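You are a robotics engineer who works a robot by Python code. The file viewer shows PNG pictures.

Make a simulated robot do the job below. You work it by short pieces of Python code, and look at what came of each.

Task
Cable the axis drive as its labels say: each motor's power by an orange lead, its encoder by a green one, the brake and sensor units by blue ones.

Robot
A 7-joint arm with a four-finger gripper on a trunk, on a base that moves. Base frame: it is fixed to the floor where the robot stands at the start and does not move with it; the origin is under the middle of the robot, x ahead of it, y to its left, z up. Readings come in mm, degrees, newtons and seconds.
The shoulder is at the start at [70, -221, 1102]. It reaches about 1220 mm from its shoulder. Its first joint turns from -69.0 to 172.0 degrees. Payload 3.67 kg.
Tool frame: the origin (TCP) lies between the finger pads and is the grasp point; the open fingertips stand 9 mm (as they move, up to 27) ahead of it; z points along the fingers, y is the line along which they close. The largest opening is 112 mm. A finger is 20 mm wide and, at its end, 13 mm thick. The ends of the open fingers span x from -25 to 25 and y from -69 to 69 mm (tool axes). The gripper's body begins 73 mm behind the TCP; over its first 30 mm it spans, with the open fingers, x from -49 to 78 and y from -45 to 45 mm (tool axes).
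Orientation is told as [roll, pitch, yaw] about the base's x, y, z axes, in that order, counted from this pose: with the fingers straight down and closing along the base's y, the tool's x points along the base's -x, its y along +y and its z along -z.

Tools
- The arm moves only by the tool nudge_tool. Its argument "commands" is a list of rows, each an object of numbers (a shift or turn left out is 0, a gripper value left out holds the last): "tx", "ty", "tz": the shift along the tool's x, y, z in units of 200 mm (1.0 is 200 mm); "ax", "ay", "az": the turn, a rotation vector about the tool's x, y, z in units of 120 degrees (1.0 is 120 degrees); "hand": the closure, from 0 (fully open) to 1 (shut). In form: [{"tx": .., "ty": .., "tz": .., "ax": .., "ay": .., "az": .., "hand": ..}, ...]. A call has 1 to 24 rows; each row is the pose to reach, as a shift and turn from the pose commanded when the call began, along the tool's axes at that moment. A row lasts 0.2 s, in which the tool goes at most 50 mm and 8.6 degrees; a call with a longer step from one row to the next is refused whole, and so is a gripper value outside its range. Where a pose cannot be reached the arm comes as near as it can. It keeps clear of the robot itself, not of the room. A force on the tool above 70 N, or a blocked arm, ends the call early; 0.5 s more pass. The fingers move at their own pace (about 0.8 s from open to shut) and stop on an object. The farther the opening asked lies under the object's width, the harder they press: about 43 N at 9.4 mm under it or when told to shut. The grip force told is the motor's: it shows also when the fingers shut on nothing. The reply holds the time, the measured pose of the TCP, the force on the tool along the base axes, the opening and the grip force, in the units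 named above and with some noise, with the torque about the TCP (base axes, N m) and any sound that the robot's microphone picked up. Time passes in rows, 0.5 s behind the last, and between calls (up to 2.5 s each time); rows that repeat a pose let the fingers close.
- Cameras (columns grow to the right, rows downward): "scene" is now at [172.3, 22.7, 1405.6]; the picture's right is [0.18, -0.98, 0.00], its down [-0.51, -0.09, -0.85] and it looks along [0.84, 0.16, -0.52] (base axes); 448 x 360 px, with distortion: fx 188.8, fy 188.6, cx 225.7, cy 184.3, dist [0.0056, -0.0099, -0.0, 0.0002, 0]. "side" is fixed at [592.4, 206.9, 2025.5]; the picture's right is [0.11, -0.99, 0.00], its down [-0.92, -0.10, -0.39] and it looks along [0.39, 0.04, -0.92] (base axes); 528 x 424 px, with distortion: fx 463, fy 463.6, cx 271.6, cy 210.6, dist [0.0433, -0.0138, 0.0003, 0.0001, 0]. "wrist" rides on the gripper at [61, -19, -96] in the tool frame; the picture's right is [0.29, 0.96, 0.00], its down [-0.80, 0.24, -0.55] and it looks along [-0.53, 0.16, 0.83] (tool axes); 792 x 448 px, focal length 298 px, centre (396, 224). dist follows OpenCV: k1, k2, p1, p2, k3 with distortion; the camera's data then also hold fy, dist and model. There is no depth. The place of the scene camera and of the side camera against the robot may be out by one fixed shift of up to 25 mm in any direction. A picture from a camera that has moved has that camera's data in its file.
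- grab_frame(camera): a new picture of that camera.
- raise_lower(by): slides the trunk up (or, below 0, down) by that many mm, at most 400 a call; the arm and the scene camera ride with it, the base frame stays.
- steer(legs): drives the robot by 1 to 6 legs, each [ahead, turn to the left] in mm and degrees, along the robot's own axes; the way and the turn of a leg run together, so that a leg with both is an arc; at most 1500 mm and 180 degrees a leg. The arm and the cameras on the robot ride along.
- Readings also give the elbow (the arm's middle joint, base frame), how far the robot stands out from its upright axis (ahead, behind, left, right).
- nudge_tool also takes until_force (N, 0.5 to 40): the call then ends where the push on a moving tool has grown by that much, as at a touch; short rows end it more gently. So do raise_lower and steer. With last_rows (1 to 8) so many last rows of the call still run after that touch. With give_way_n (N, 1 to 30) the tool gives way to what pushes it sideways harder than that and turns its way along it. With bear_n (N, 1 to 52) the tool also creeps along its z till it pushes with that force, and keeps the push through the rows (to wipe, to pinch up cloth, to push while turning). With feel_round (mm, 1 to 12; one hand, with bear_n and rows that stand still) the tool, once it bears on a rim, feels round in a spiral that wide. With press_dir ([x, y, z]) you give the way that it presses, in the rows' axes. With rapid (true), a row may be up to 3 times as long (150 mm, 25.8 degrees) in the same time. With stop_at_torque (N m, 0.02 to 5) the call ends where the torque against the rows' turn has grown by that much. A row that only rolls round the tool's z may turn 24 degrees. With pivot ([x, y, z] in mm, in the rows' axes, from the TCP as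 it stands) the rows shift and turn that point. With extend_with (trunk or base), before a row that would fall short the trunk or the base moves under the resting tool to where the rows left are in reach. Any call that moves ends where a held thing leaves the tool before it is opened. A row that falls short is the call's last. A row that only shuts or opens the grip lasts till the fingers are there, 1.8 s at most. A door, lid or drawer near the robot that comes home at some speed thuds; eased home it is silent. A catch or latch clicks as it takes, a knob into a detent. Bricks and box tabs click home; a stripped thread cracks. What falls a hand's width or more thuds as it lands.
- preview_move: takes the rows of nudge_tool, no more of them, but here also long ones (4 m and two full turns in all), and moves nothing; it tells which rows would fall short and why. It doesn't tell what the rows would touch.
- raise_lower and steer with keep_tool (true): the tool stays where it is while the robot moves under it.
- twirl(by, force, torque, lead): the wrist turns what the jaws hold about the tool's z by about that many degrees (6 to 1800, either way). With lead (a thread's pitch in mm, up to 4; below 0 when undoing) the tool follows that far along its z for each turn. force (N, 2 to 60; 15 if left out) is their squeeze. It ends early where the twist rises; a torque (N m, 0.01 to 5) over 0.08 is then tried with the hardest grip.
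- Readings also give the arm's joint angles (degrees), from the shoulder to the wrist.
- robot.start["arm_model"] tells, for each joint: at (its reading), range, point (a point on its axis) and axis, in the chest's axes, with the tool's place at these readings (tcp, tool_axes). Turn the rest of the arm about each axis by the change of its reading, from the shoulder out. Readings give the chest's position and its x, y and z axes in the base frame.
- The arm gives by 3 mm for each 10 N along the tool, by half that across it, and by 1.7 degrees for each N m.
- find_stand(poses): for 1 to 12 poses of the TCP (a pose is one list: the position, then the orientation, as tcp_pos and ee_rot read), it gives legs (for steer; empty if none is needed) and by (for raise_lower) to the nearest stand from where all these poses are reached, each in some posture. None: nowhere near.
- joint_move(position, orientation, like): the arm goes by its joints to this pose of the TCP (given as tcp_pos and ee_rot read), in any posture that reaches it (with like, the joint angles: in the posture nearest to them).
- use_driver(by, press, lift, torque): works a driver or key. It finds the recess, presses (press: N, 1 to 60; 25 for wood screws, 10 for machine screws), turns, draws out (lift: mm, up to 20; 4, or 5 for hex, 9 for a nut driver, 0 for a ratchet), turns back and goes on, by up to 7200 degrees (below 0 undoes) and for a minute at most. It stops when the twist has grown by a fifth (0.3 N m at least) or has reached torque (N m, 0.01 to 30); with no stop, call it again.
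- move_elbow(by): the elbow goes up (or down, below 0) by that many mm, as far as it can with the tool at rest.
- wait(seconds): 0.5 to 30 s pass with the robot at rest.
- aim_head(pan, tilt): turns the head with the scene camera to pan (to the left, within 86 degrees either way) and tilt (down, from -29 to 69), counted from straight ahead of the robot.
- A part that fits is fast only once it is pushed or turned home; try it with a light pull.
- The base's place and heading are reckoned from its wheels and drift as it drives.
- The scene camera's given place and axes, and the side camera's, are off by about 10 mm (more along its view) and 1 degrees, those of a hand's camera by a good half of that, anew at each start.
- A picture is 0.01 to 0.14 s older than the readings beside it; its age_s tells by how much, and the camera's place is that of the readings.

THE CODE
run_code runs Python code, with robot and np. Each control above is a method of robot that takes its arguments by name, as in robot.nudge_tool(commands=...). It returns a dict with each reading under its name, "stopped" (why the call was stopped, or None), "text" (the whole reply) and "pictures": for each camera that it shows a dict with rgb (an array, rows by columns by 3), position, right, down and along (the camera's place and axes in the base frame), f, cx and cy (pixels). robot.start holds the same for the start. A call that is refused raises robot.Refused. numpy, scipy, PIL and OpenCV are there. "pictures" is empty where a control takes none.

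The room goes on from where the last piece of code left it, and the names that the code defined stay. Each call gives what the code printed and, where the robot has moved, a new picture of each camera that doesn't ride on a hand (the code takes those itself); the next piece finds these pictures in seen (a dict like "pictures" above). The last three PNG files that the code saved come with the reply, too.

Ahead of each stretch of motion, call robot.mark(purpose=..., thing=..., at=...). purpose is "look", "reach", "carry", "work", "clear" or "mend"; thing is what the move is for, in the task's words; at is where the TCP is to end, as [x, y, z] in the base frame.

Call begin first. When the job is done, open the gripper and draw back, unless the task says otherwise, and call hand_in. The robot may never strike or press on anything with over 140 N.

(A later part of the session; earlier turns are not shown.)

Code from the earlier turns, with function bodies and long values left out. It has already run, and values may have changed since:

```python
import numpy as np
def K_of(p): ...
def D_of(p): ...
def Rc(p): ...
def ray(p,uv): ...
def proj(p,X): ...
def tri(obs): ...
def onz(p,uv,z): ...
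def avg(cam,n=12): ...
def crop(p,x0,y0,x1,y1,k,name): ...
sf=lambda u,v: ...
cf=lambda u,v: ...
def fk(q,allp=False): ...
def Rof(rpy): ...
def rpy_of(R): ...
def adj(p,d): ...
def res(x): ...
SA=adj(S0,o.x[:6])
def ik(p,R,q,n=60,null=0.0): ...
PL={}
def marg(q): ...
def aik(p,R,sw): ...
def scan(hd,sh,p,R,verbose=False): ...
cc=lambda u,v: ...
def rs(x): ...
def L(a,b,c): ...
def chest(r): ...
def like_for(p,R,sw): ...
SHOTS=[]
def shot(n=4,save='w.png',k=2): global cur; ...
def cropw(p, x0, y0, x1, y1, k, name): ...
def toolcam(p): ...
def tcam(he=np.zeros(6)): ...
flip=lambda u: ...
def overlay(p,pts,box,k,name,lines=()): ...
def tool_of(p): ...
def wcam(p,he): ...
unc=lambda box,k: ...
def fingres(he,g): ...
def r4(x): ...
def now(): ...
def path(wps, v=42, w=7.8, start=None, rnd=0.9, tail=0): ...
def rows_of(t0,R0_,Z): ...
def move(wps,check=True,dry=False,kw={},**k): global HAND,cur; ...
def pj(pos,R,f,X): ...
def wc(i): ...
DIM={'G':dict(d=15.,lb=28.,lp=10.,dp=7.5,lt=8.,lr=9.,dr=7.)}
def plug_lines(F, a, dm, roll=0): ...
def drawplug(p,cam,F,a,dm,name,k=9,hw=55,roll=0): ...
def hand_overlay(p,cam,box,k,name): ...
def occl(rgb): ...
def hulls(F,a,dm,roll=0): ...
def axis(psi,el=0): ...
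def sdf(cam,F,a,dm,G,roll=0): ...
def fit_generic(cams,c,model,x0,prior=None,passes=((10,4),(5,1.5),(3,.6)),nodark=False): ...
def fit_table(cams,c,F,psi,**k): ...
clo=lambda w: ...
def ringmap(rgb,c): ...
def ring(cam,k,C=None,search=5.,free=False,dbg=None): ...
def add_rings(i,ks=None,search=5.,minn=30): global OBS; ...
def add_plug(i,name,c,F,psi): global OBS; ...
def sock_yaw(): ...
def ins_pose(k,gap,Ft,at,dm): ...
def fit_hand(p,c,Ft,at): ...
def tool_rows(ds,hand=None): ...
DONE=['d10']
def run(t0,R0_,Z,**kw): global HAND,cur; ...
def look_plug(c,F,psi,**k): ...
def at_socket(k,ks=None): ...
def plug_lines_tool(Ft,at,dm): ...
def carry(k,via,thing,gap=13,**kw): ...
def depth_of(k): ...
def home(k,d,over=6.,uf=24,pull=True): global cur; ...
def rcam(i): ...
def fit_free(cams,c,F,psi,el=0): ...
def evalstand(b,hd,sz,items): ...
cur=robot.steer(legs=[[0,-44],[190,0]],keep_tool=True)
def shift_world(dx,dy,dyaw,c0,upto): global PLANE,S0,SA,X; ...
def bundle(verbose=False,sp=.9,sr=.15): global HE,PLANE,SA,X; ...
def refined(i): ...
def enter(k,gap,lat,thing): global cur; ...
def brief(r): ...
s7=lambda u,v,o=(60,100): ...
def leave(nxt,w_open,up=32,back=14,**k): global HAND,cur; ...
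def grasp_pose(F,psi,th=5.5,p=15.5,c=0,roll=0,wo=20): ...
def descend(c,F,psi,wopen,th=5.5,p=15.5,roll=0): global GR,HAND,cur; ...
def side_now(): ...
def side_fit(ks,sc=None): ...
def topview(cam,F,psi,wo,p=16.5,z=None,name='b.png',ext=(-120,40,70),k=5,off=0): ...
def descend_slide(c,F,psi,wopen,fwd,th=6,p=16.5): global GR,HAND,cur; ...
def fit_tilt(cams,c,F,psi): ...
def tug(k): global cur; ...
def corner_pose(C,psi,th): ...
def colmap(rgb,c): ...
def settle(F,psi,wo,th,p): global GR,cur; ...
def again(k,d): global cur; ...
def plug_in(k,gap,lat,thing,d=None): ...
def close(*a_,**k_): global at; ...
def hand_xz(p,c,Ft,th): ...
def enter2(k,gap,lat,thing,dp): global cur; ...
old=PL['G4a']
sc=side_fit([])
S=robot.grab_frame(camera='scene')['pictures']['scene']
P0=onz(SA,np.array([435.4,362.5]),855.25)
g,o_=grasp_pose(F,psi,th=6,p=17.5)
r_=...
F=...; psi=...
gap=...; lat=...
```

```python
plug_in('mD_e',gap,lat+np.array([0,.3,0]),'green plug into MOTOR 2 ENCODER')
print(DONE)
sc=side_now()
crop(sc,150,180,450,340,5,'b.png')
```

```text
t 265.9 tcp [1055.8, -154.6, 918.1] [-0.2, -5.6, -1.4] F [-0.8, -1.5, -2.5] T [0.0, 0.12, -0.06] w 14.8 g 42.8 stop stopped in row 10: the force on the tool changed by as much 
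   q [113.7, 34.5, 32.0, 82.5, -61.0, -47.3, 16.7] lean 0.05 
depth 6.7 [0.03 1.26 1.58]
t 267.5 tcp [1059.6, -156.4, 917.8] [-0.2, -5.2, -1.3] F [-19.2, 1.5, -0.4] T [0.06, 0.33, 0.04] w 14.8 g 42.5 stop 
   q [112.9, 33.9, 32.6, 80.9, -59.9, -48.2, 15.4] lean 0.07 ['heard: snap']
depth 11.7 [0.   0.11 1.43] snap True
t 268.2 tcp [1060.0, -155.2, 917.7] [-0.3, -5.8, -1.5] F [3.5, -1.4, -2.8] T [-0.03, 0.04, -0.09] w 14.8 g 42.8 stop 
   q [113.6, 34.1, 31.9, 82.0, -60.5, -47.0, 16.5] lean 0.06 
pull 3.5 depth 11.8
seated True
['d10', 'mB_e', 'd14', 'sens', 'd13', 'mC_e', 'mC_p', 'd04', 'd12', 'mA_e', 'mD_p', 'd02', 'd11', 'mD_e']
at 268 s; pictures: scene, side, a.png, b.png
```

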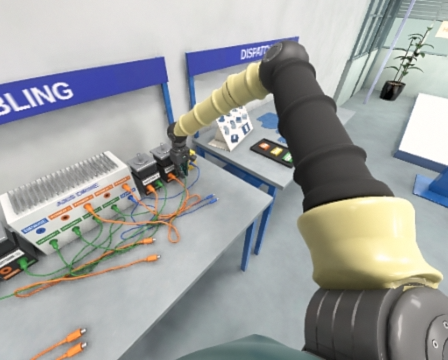

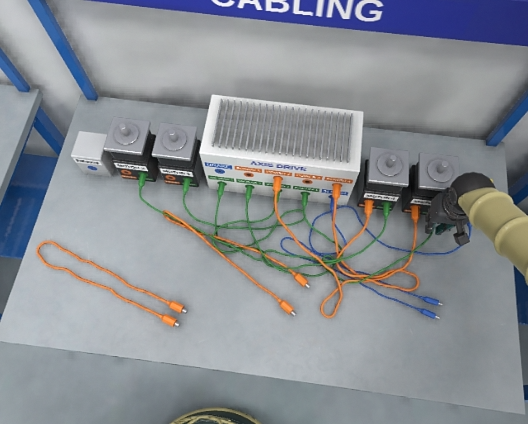

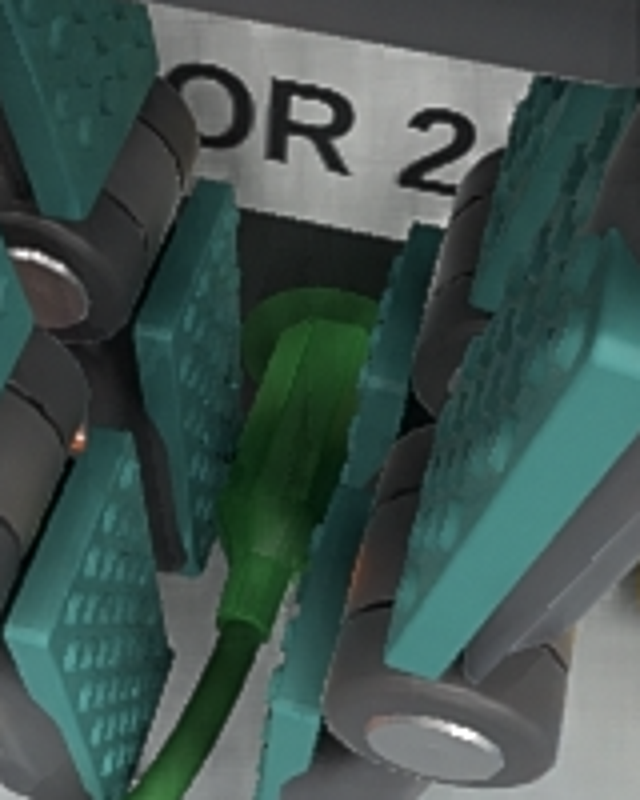

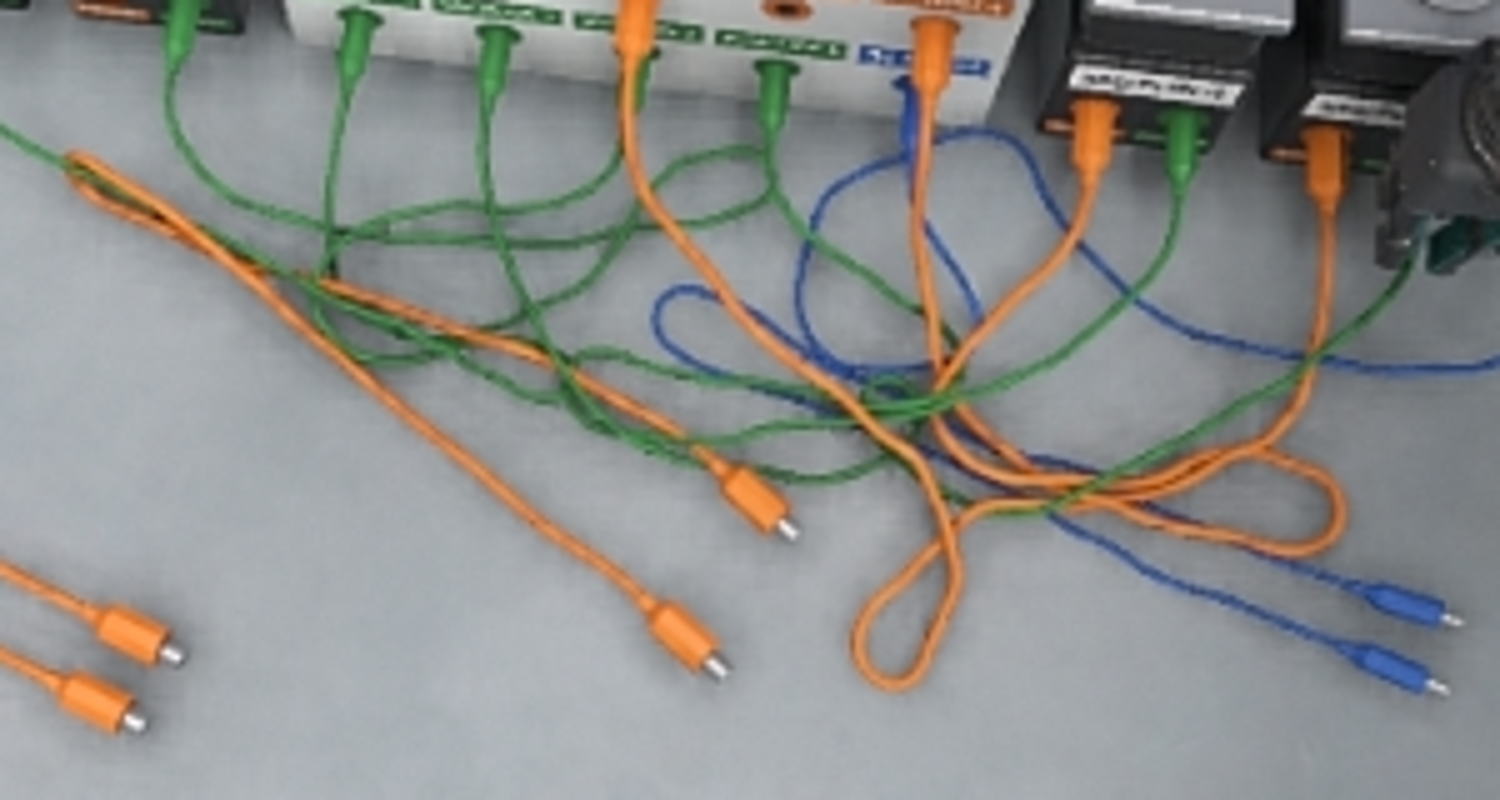

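```python
def cp(u,v,x0=150,y0=180,k=5): return np.array([x0+u/k-.5,y0+v/k-.5])
PL['O2a']=(onz(SA,cp(778,518),857.25),-135.);PL['O2b']=(onz(SA,cp(706,657),857.25),-135.)
side_fit(['O2a','O2b','O1a','O1b','B2a','B2b'],sc)
for k in ['O2a','O2b']:
    g,o_=grasp_pose(*PL[k],th=6,p=16.5);print(k,g,o_,robot.find_stand(poses=[list(g)+list(o_)])['text'])
crop(sc,240,230,340,330,9,'b.png')
```

```text
O2a [880.13 155.57 857.25] -127.4 moved 1.2 e 0.12
O2b [808.17 185.08 857.25] -125.5 moved 0.7 e 0.1
O1a [784.35 454.03 857.25] -109.5 moved 7.2 e 0.12
O1b [750.8  465.68 857.25] -108.5 moved 7.6 e 0.12
B2a [ 869.44 -174.39  854.4 ] -102.4 moved 1.9 e 0.14
B2b [ 836.04 -165.86  854.4 ] -107.7 moved 1.1 e 0.14
O2a [906.96 190.62 878.16] [0, -6, np.float64(-127.42710468459644)] legs: []
by: 0.0
O2b [833.83 221.   878.16] [0, -6, np.float64(-125.54299964065744)] legs: []
by: 0.0
at 268 s; pictures: scene, side, b.png
```

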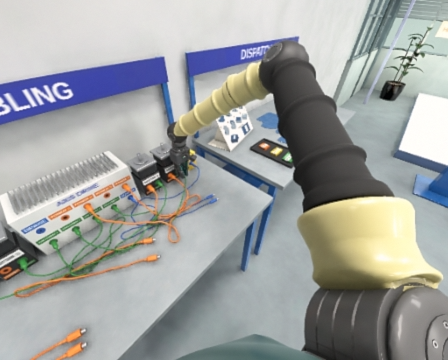

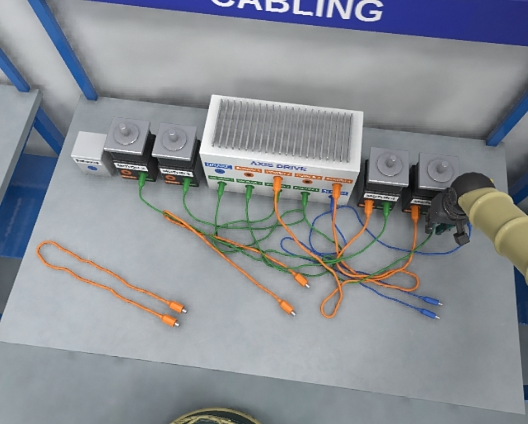

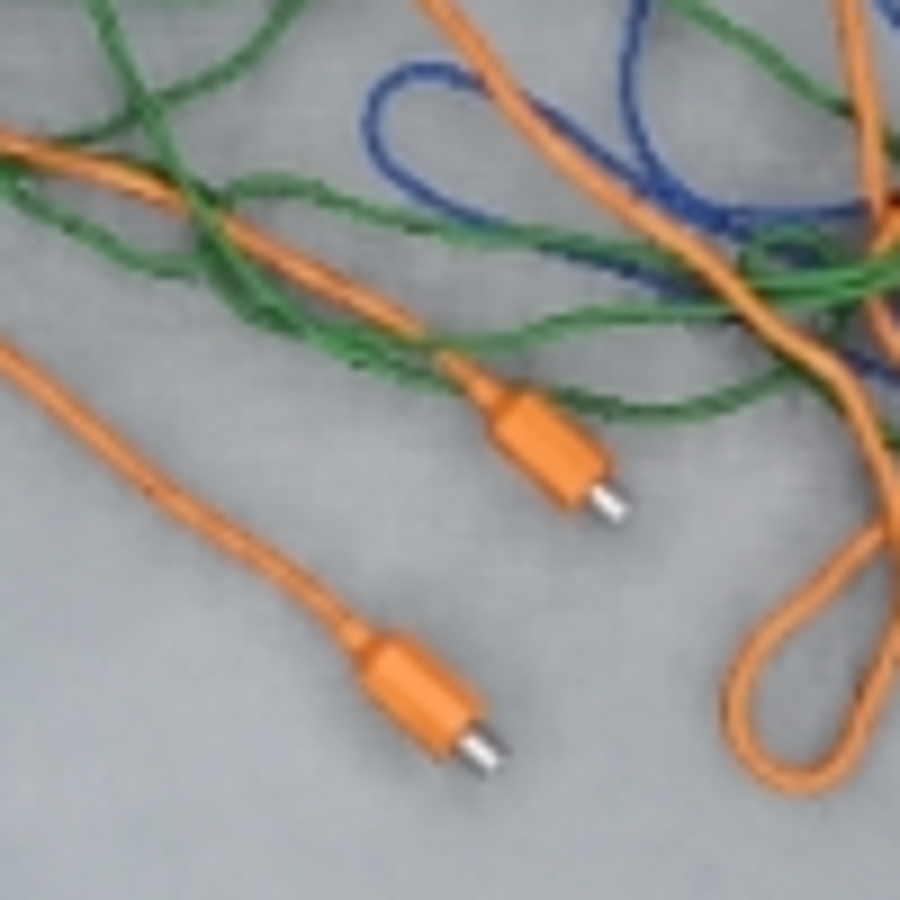

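```python
print(cur['elbow'] if 'elbow' in cur else cur.keys())
Fo,ao=np.array([-41.5,0,25.4]),np.array([-.995,0,.1045])
items={}
for k in ['O2b','O2a','O1a','O1b','B2a','B2b']:
    g,o_=grasp_pose(*PL[k],th=6,p=16.5);items[k]=(g,o_)
for k in ['mB_p','d01','mA_p','d03','d00','brakeU']:
    items[k]=ins_pose(k,-12,Fo,ao,DIM['O'])
for k,(p,o_) in items.items():
    print(k)
    for sw in (45,60,75,90,105):
        s=like_for(p,Rof(o_),sw)
        print('   ',sw,None if s is None else (np.round(s[0]),np.round(s[1])))
t,R=now()
for sw in (45,60,75,90,105):
    s=like_for(t,R,sw);print(sw,np.round(s[0]))
```

```text
[643.7, -215.7, 1414.7]
O2b
    45 (array([ 114.,   15.,   41.,  118.,  -83.,  -48., -159.]), array([ 544., -337.,  183.]))
    60 (array([ 122.,    5.,   31.,  118.,  -72.,  -35., -164.]), array([ 529., -252.,  245.]))
    75 (array([ 127.,   -6.,   22.,  118.,  -55.,  -23., -176.]), array([ 502., -156.,  284.]))
    90 (array([131., -17.,  15., 118., -17., -15., 151.]), array([465., -57., 298.]))
    105 (array([134., -30.,   7., 118.,  36., -18., 104.]), array([420.,  40., 284.]))
O2a
    45 (array([ 113.,   17.,   40.,  109.,  -76.,  -50., -170.]), array([ 546., -347.,  170.]))
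    60 (array([ 120.,    7.,   30.,  109.,  -64.,  -38., -176.]), array([ 536., -266.,  229.]))
    75 (array([125.,  -4.,  20., 109., -44., -28., 171.]), array([ 516., -175.,  266.]))
    90 (array([128., -15.,  11., 109., -12., -22., 144.]), array([487., -80., 279.]))
    105 (array([129., -27.,   3., 109.,  26., -24., 112.]), array([452.,  13., 266.]))
O1a
    45 (array([ 112.,  -12.,   52.,  108.,  -74.,  -50., -158.]), array([544., -85., 169.]))
    60 (array([ 121.,  -20.,   45.,  108.,  -61.,  -38., -165.]), array([494., -21., 228.]))
    75 (array([ 130.,  -28.,   39.,  108.,  -41.,  -28., -180.]), array([430.,  47., 265.]))
    90 (array([138., -38.,  35., 108.,  -9., -23., 154.]), array([357., 114., 277.]))
    105 (array([147., -48.,  31., 108.,  27., -25., 123.]), array([280., 176., 265.]))
O1b
    45 (array([ 113.,  -14.,   53.,  111.,  -76.,  -49., -154.]), array([537., -69., 173.]))
    60 (array([ 122.,  -21.,   47.,  111.,  -63.,  -37., -161.]), array([483.,  -6., 233.]))
    75 (array([ 132.,  -30.,   42.,  111.,  -43.,  -27., -175.]), array([415.,  60., 271.]))
    90 (array([141., -39.,  38., 111.,  -9., -21., 156.]), array([338., 124., 284.]))
    105 (array([151., -49.,  36., 111.,  30., -24., 123.]), array([255., 184., 271.]))
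B2a
    45 (array([120.,  43.,  26., 107., -82., -49., 139.]), array([ 427., -562.,  167.]))
    60 (array([125.,  32.,  13., 107., -70., -37., 134.]), array([ 457., -488.,  225.]))
    75 (array([127.,  20.,   3., 107., -52., -26., 123.]), array([ 484., -400.,  262.]))
    90 (array([126.,   9.,  -6., 107., -19., -19.,  96.]), array([ 505., -305.,  274.]))
    105 (array([124.,  -3., -16., 107.,  26., -20.,  58.]), array([ 520., -208.,  262.]))
B2b
    45 (array([122.,  44.,  24., 111., -84., -49., 147.]), array([ 416., -571.,  173.]))
    60 (array([126.,  33.,  12., 111., -73., -36., 143.]), array([ 447., -495.,  233.]))
    75 (array([128.,  21.,   2., 111., -56., -25., 132.]), array([ 476., -405.,  270.]))
    90 (array([127.,   9.,  -7., 111., -22., -17., 104.]), array([ 499., -307.,  283.]))
    105 (array([125.,  -3., -16., 111.,  29., -17.,  59.]), array([ 515., -207.,  270.]))
mB_p
    45 (array([106., -16.,  51.,  71., -63., -54.,  63.]), array([550., -51., 112.]))
    60 (array([112., -22.,  40.,  71., -47., -47.,  56.]), array([519.,  -6., 153.]))
    75 (array([117., -29.,  30.,  71., -27., -41.,  46.]), array([481.,  44., 178.]))
    90 (array([122., -36.,  20.,  71.,  -5., -39.,  32.]), array([438.,  96., 187.]))
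    105 (array([124., -44.,   9.,  71.,  18., -40.,  18.]), array([393., 146., 178.]))
d01
    45 (array([115.,   4.,  49.,  88., -65., -52.,  57.]), array([ 553., -234.,  195.]))
    60 (array([121.,  -3.,  38.,  88., -49., -43.,  49.]), array([ 527., -173.,  246.]))
    75 (array([127., -11.,  27.,  88., -28., -36.,  35.]), array([ 494., -102.,  278.]))
    90 (array([131., -21.,  17.,  88.,  -3., -34.,  17.]), array([458., -27., 289.]))
    105 (array([133., -31.,   7.,  88.,  23., -35.,  -2.]), array([420.,  47., 278.]))
mA_p
    45 (array([102., -28.,  51.,  55., -58., -59.,  61.]), array([510.,  49.,  70.]))
    60 (array([107., -33.,  40.,  55., -42., -54.,  55.]), array([483.,  80., 101.]))
    75 (array([112., -38.,  30.,  55., -24., -50.,  48.]), array([449., 115., 121.]))
    90 (array([116., -44.,  19.,  55.,  -5., -48.,  39.]), array([412., 150., 127.]))
    105 (array([118., -51.,   7.,  55.,  15., -49.,  29.]), array([374., 185., 121.]))
d03
    45 (array([117.,  16.,  44.,  92., -65., -50.,  48.]), array([ 535., -339.,  205.]))
    60 (array([123.,   8.,  32.,  92., -50., -41.,  39.]), array([ 520., -271.,  258.]))
    75 (array([128.,  -2.,  20.,  92., -28., -34.,  25.]), array([ 501., -192.,  291.]))
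    90 (array([131., -12.,  10.,  92.,  -1., -31.,   4.]), array([ 479., -108.,  302.]))
    105 (array([131., -22.,  -1.,  92.,  27., -34., -16.]), array([455., -25., 291.]))
d00
    45 (array([113.,  -2.,  51.,  84., -63., -54.,  59.]), array([ 555., -177.,  186.]))
    60 (array([120.,  -9.,  40.,  84., -48., -45.,  52.]), array([ 524., -121.,  234.]))
    75 (array([126., -16.,  30.,  84., -28., -39.,  39.]), array([487., -56., 265.]))
    90 (array([130., -25.,  20.,  84.,  -4., -36.,  23.]), array([446.,  12., 276.]))
    105 (array([133., -35.,  10.,  84.,  21., -38.,   6.]), array([403.,  79., 265.]))
brakeU
    45 (array([ 95., -40.,  48.,  35., -54., -66.,  55.]), array([451., 134.,  10.]))
    60 (array([ 99., -43.,  36.,  35., -38., -63.,  52.]), array([434., 150.,  28.]))
    75 (array([102., -47.,  24.,  35., -21., -61.,  47.]), array([414., 168.,  39.]))
    90 (array([104., -51.,  11.,  35.,  -5., -60.,  42.]), array([391., 187.,  43.]))
    105 (array([104., -55.,  -3.,  35.,  12., -60.,  37.]), array([367., 205.,  39.]))
45 [113.  35.  34.  82. -62. -48.  17.]
60 [117.  27.  20.  82. -45. -40.   9.]
75 [120.  17.   7.  82. -23. -34.  -5.]
90 [120.   8.  -5.  82.   3. -33. -23.]
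105 [118.  -1. -16.  82.  29. -35. -41.]
at 268 s; pictures: none, as the robot has not moved
```

```python
F,psi=PL['O2b']
g,o_=grasp_pose(F,psi,th=6,p=17.5)
robot.mark(purpose='reach',thing='orange lead for MOTOR 1 power, first plug',at=[float(v) for v in g])
r_=leave([([1015,-150,975],[0,-6,-10],clo(28)),([900,0,1000],[0,-6,-62],clo(28)),([845,175,960],[0,-6,-113],clo(28)),(g+[0,0,28],o_,clo(28))],26,v=42)
if r_ is not None:
    F,psi=look_plug('O',F,psi)
    topview(wc(-1),F,psi,28,p=17)
    print(fit_tilt([wc(-1)],'O',F,psi))
```

```text
t 272.5 tcp [829.4, 217.7, 907.7] [0.1, -6.1, -125.5] F [-0.8, 0.8, 0.1] T [0.01, 0.0, 0.0] w 26.9 g 0.1 stop 
   q [133.6, -13.7, 17.4, 120.2, -27.1, -18.0, 160.3] lean 0.05 
plug [808.72 185.26 857.25] -126.4 fit 0.069 961 in tool [-33.27   2.6   52.49]
(array([ 808.78,  185.35, -126.3 ,   -0.72]), np.float64(0.066))
at 272 s; pictures: scene, side, w.png, a.png, b.png
```

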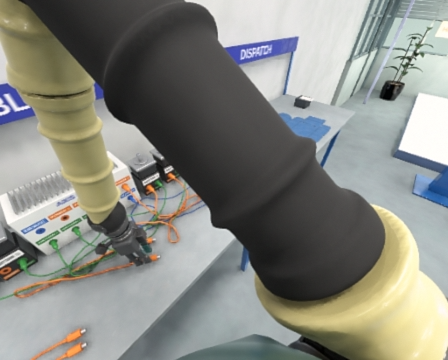

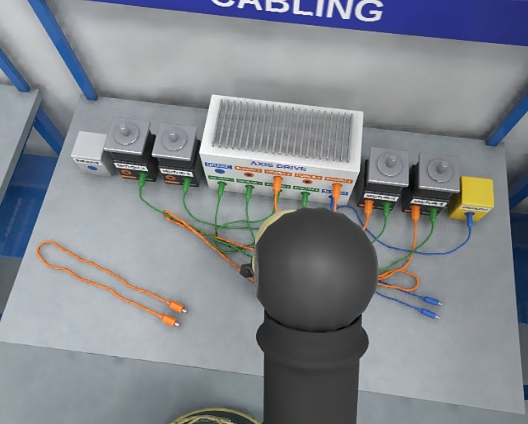

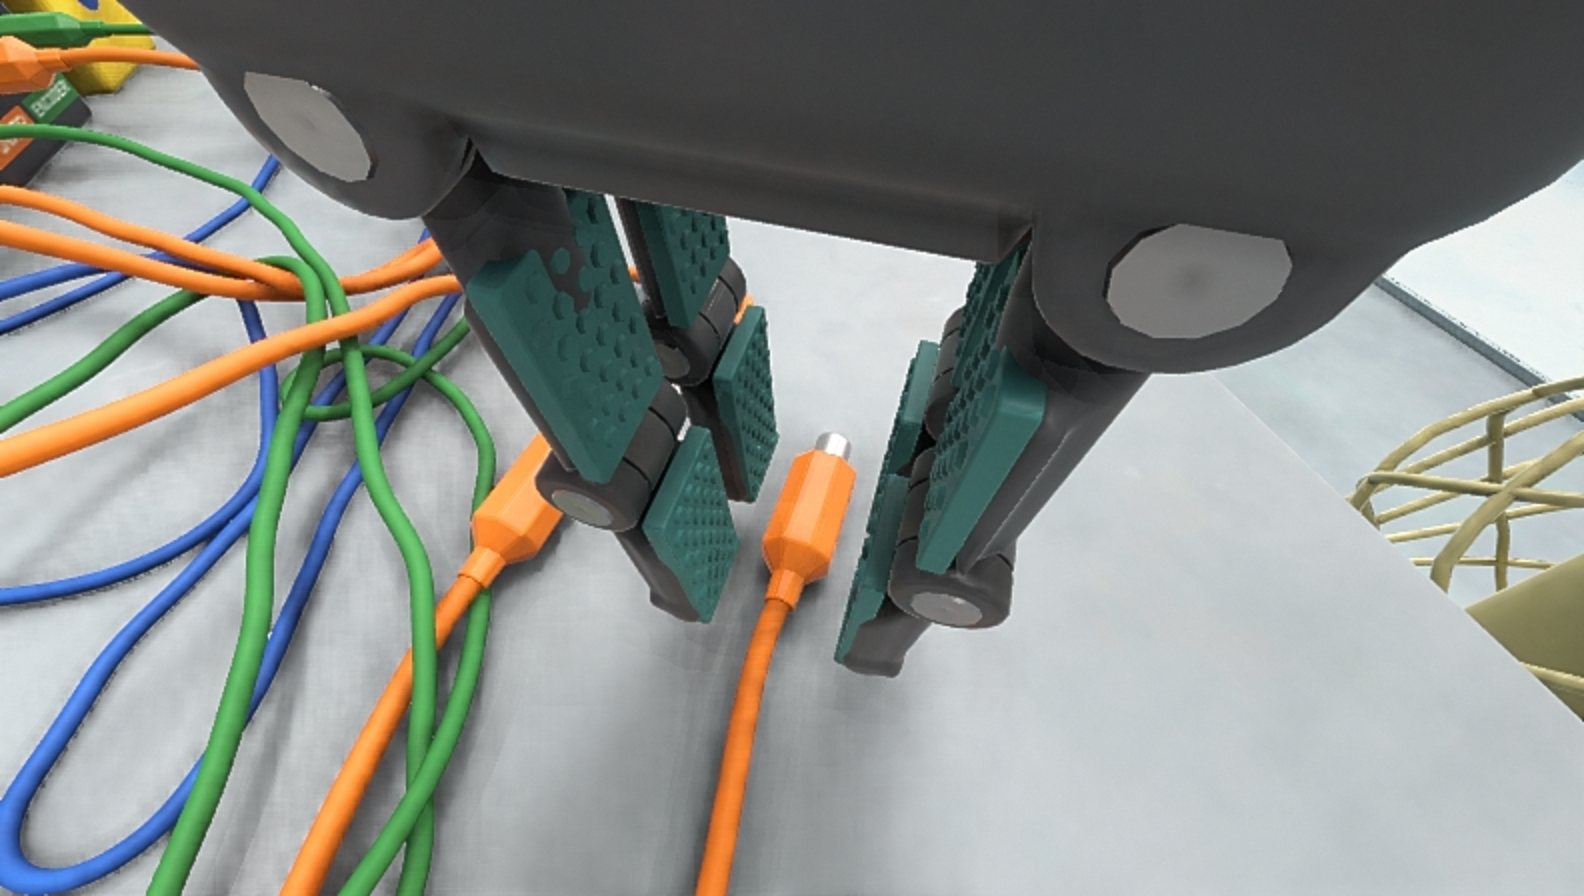

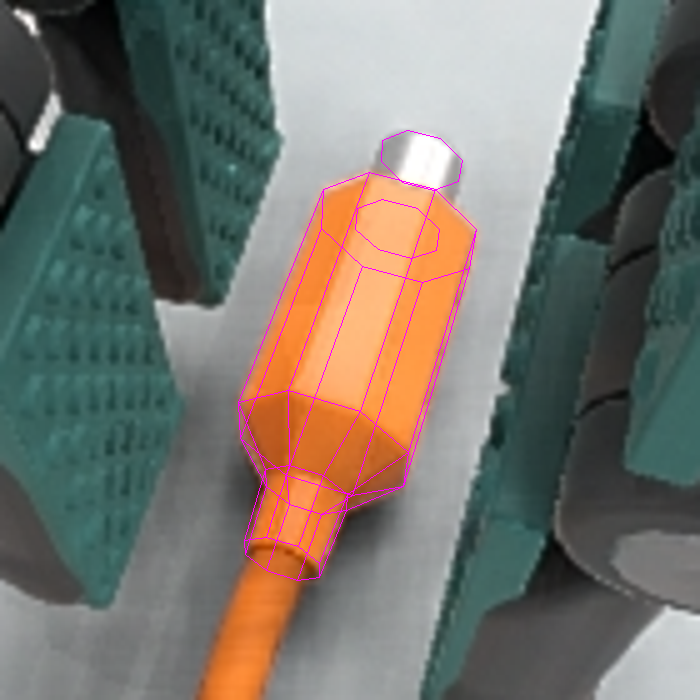

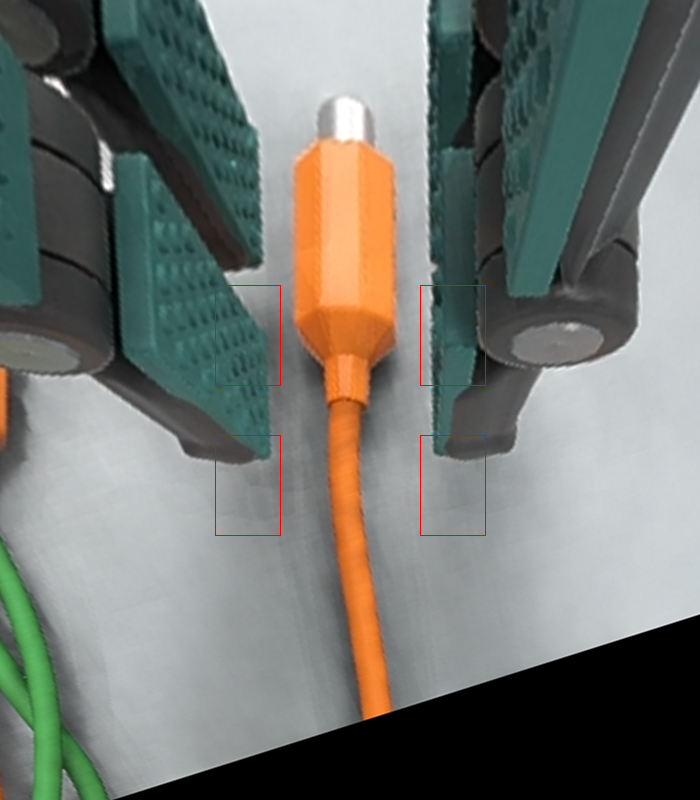

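```python
if descend('O',F,psi,28,th=6,p=17.5) and close('O',F,psi):
    t,R=now(); carry('mB_p',[(t+[3,8,55],[0,-6,-120],1),([865,350,980],[0,-6,-78],1),([935,505,965],[0,-6,-28],1),([990,538,938],[0,-6,-7],1)],'orange lead, first plug to MOTOR 1 POWER',v=34,w=8)
    gap,lat=at_socket('mB_p')
```

```text
t 275.1 tcp [837.9, 223.1, 879.9] [0.2, -6.1, -126.4] F [1.0, -0.6, 1.5] T [0.02, -0.01, 0.03] w 28.6 g 0.0 stop stopped in row 10: the force on the tool changed by as much 
   q [130.4, -15.3, 16.2, 117.9, -25.8, -16.6, 160.4] lean 0.01 
touch height error 1.7
t 275.7 tcp [838.0, 223.0, 879.9] [0.2, -6.1, -126.4] F [0.3, 0.0, 0.2] T [-0.01, 0.01, -0.03] w 18.3 g 43.5 stop 
   q [130.4, -15.3, 16.2, 117.9, -25.8, -16.6, 160.4] lean 0.01 
z above contact 1.6
in hand [-43.77  -0.21  25.58] [-0.99 -0.01  0.1 ] fit 0.114 475
t 280.0 tcp [1048.8, 541.0, 911.8] [0.3, -5.9, -1.4] F [-0.1, -1.0, -0.4] T [0.03, 0.02, 0.01] w 18.8 g 43.1 stop 
   q [109.1, -16.6, 48.6, 76.0, -60.5, -50.3, 65.5] lean 0.02 
{'brakeU': 88, 'mB_p': 58, 'd10': 66}
BA 32.6 357 he [-5.08  4.05 -2.78 -0.31  0.68  0.19] yaw -1.29 E [-4.08  2.35  0.43] last D [ 0.5   0.14 -0.02  0.05 -0.   -0.02] res 0.05
mB_p [1120.24  539.44  892.88] gap 14.5 lat [-0.03 -1.29  1.55] axis [ 1.   -0.02 -0.  ]
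at 280 s; pictures: scene, side, b.png, w.png, a.png
```

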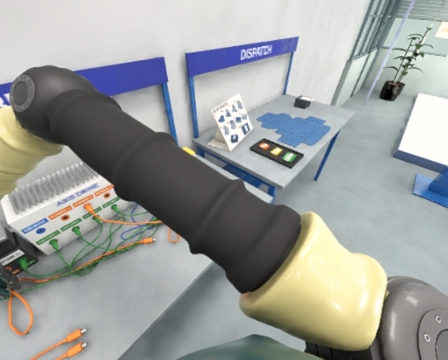

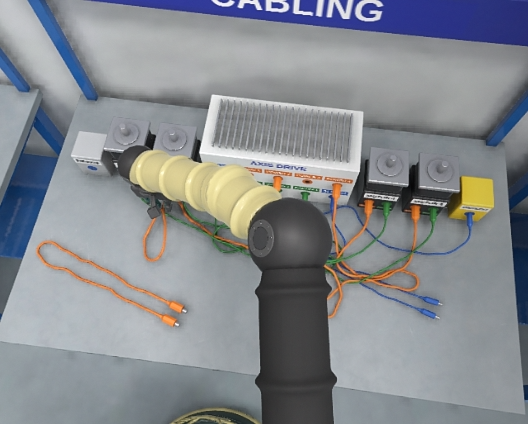

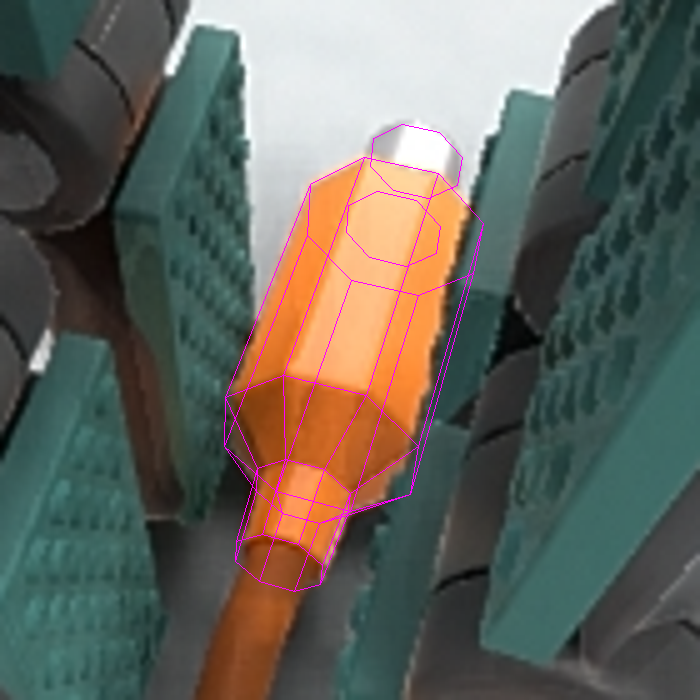

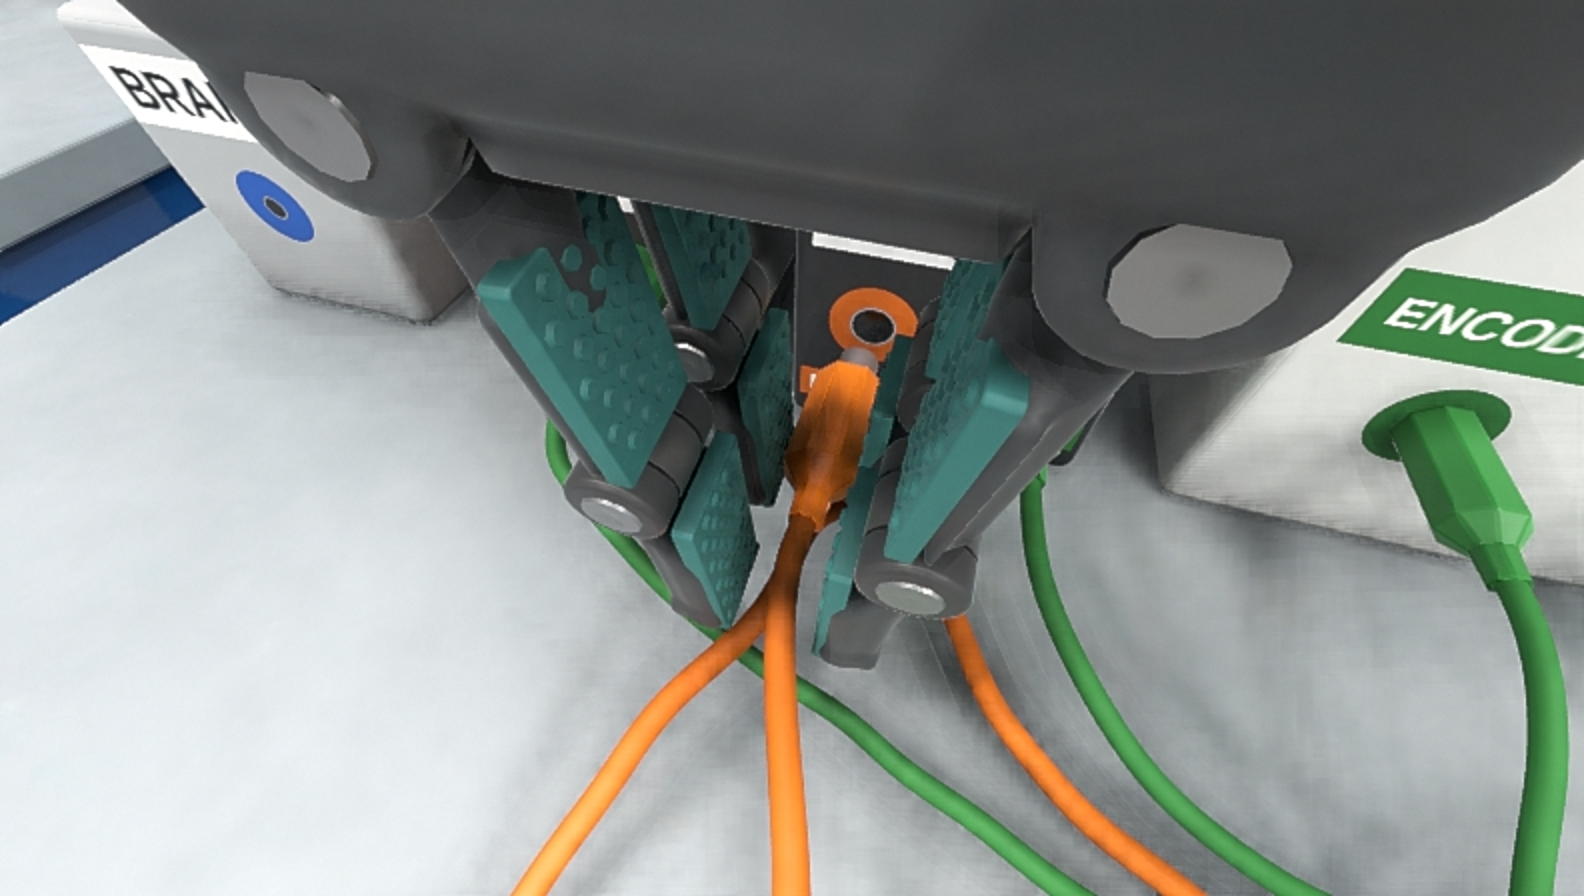

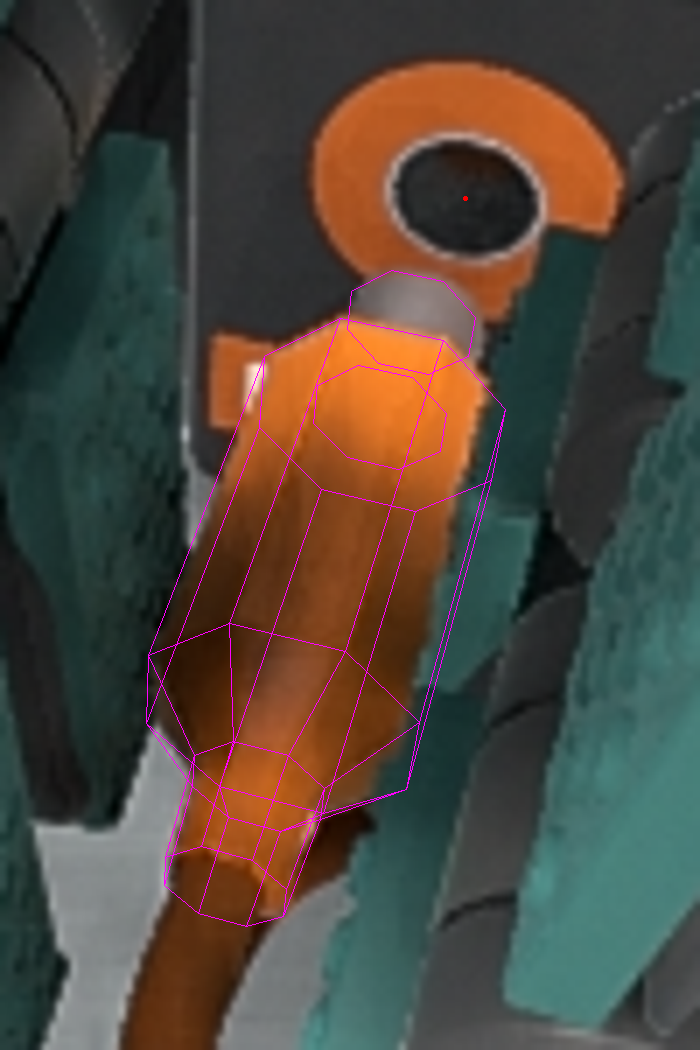

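```python
plug_in('mB_p',gap,lat+np.array([0,.3,0]),'orange plug into MOTOR 1 POWER')
S=robot.grab_frame(camera='scene')['pictures']['scene']
crop(S,80,190,200,280,8,'b.png')
# earlier wrist view of the twin plug
x=fit_table([wc(-4)],'O',*PL['O2a'],passes=((6,2),(3,.6))) if False else None
print([ (i,np.round(tool_of(SHOTS[i])[0])) for i in range(-6,0)])
```

```text
t 282.6 tcp [1069.7, 540.0, 915.2] [-0.1, -5.8, -1.2] F [-0.9, 1.4, 0.0] T [0.0, -0.02, 0.08] w 18.1 g 43.1 stop stopped in row 10: the force on the tool changed by as much 
   q [107.6, -16.6, 49.2, 72.5, -60.3, -52.5, 62.9] lean 0.01 
depth 4.9 [-0.01 -0.23  0.61]
t 284.2 tcp [1074.7, 540.9, 915.9] [-0.2, -5.3, -1.2] F [-21.4, -1.5, 3.5] T [-0.03, 0.27, -0.03] w 18.1 g 42.4 stop 
   q [106.8, -16.9, 49.3, 70.6, -59.4, -53.7, 61.3] lean 0.08 ['heard: snap']
depth 10.7 [0.   0.03 1.02] snap True
t 284.9 tcp [1074.3, 540.0, 917.1] [0.0, -6.0, -1.1] F [6.0, 1.0, -0.9] T [0.07, -0.04, 0.1] w 18.1 g 42.6 stop 
   q [107.6, -16.8, 48.9, 71.9, -59.9, -52.4, 62.2] lean 0.04 
pull 6.0 depth 10.6
seated True
[(-6, array([1034., -154.,  915.])), (-5, array([1060., -154.,  916.])), (-4, array([829., 218., 906.])), (-3, array([837., 222., 879.])), (-2, array([1048.,  542.,  912.])), (-1, array([1073.,  540.,  914.]))]
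at 285 s; pictures: scene, side, a.png, b.png
```

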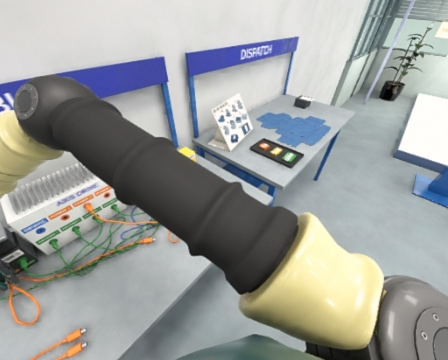

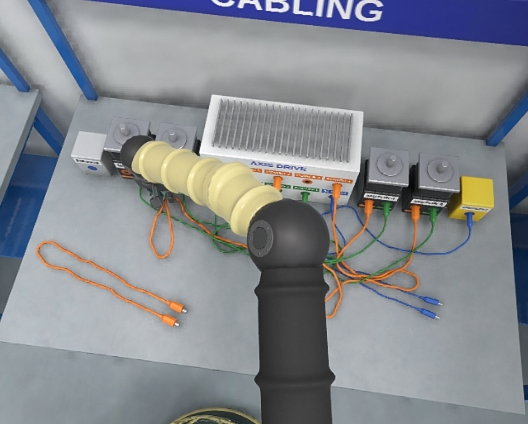

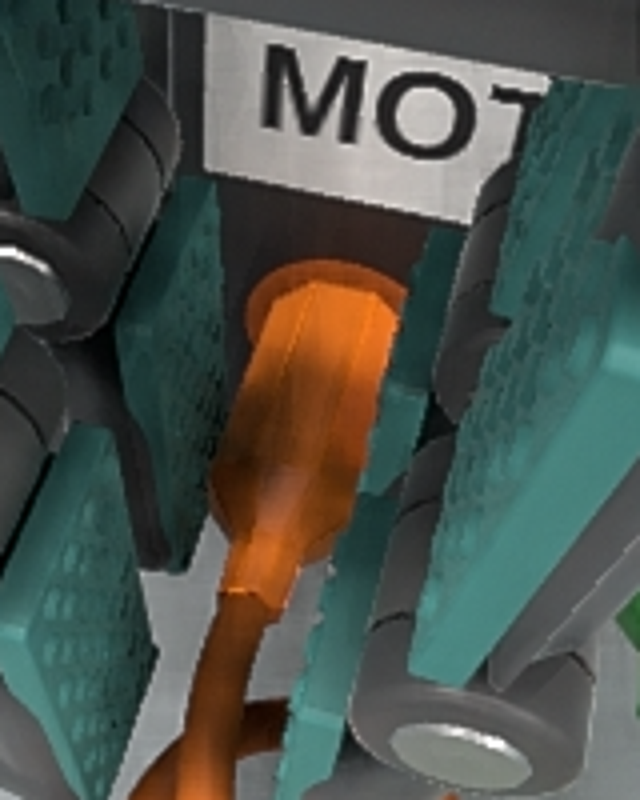

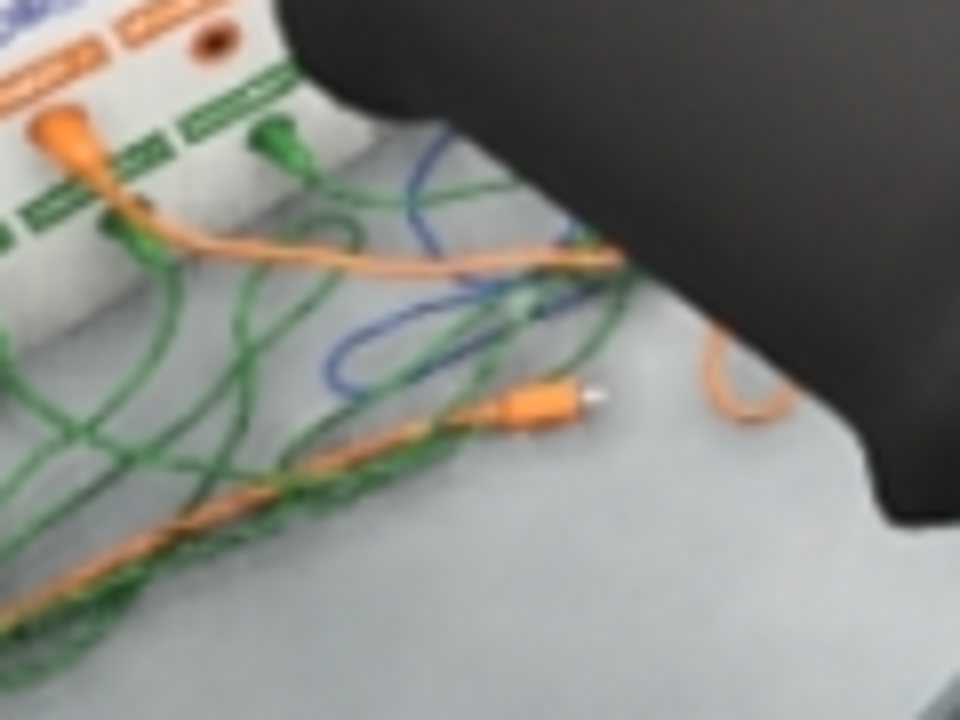

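```python
F,psi=PL['O2a']
topview(wc(-4),F,psi,26,p=12)
```

```text
at 285 s; pictures: b.png
```

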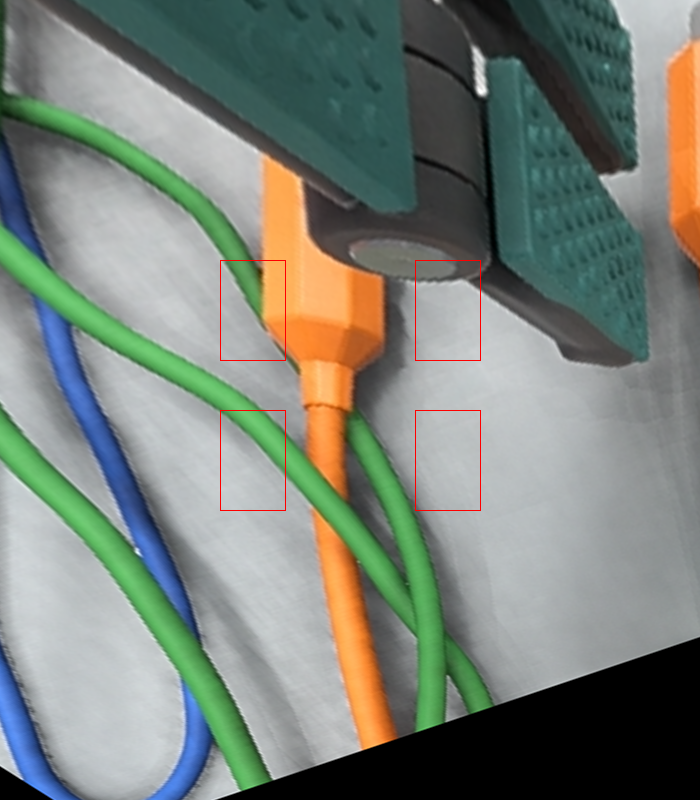

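```python
F,psi=PL['O2a']
g,o_=grasp_pose(F,psi,th=5,p=13)
robot.mark(purpose='reach',thing='orange lead for MOTOR 1 power, second plug',at=[float(v) for v in g])
hv=g+axis(psi)*45+[0,0,30]
r_=leave([([1025,530,975],[0,-6,-8],clo(28)),([930,380,995],[0,-6,-55],clo(28)),([895,215,960],[0,-5,-115],clo(28)),(hv,o_,clo(28))],28,v=42)
if r_ is not None:
    F,psi=look_plug('O',F,psi)
    topview(wc(-1),F,psi,28,p=13,ext=(-80,80,70))
    print(fit_tilt([wc(-1)],'O',F,psi))
```

```text
t 289.3 tcp [872.8, 151.0, 908.9] [0.2, -5.1, -127.8] F [-0.9, 0.1, -0.9] T [-0.02, -0.01, 0.0] w 28.6 g 0.1 stop 
   q [131.4, -7.4, 12.5, 115.4, -25.1, -20.5, 152.4] lean 0.01 
plug [881.43 153.81 857.25] -126.9 fit 0.155 1229 in tool [12.23  3.51 49.67]
(array([ 881.92,  154.46, -126.08,   -7.47]), np.float64(0.087))
at 289 s; pictures: scene, side, w.png, a.png, b.png
```

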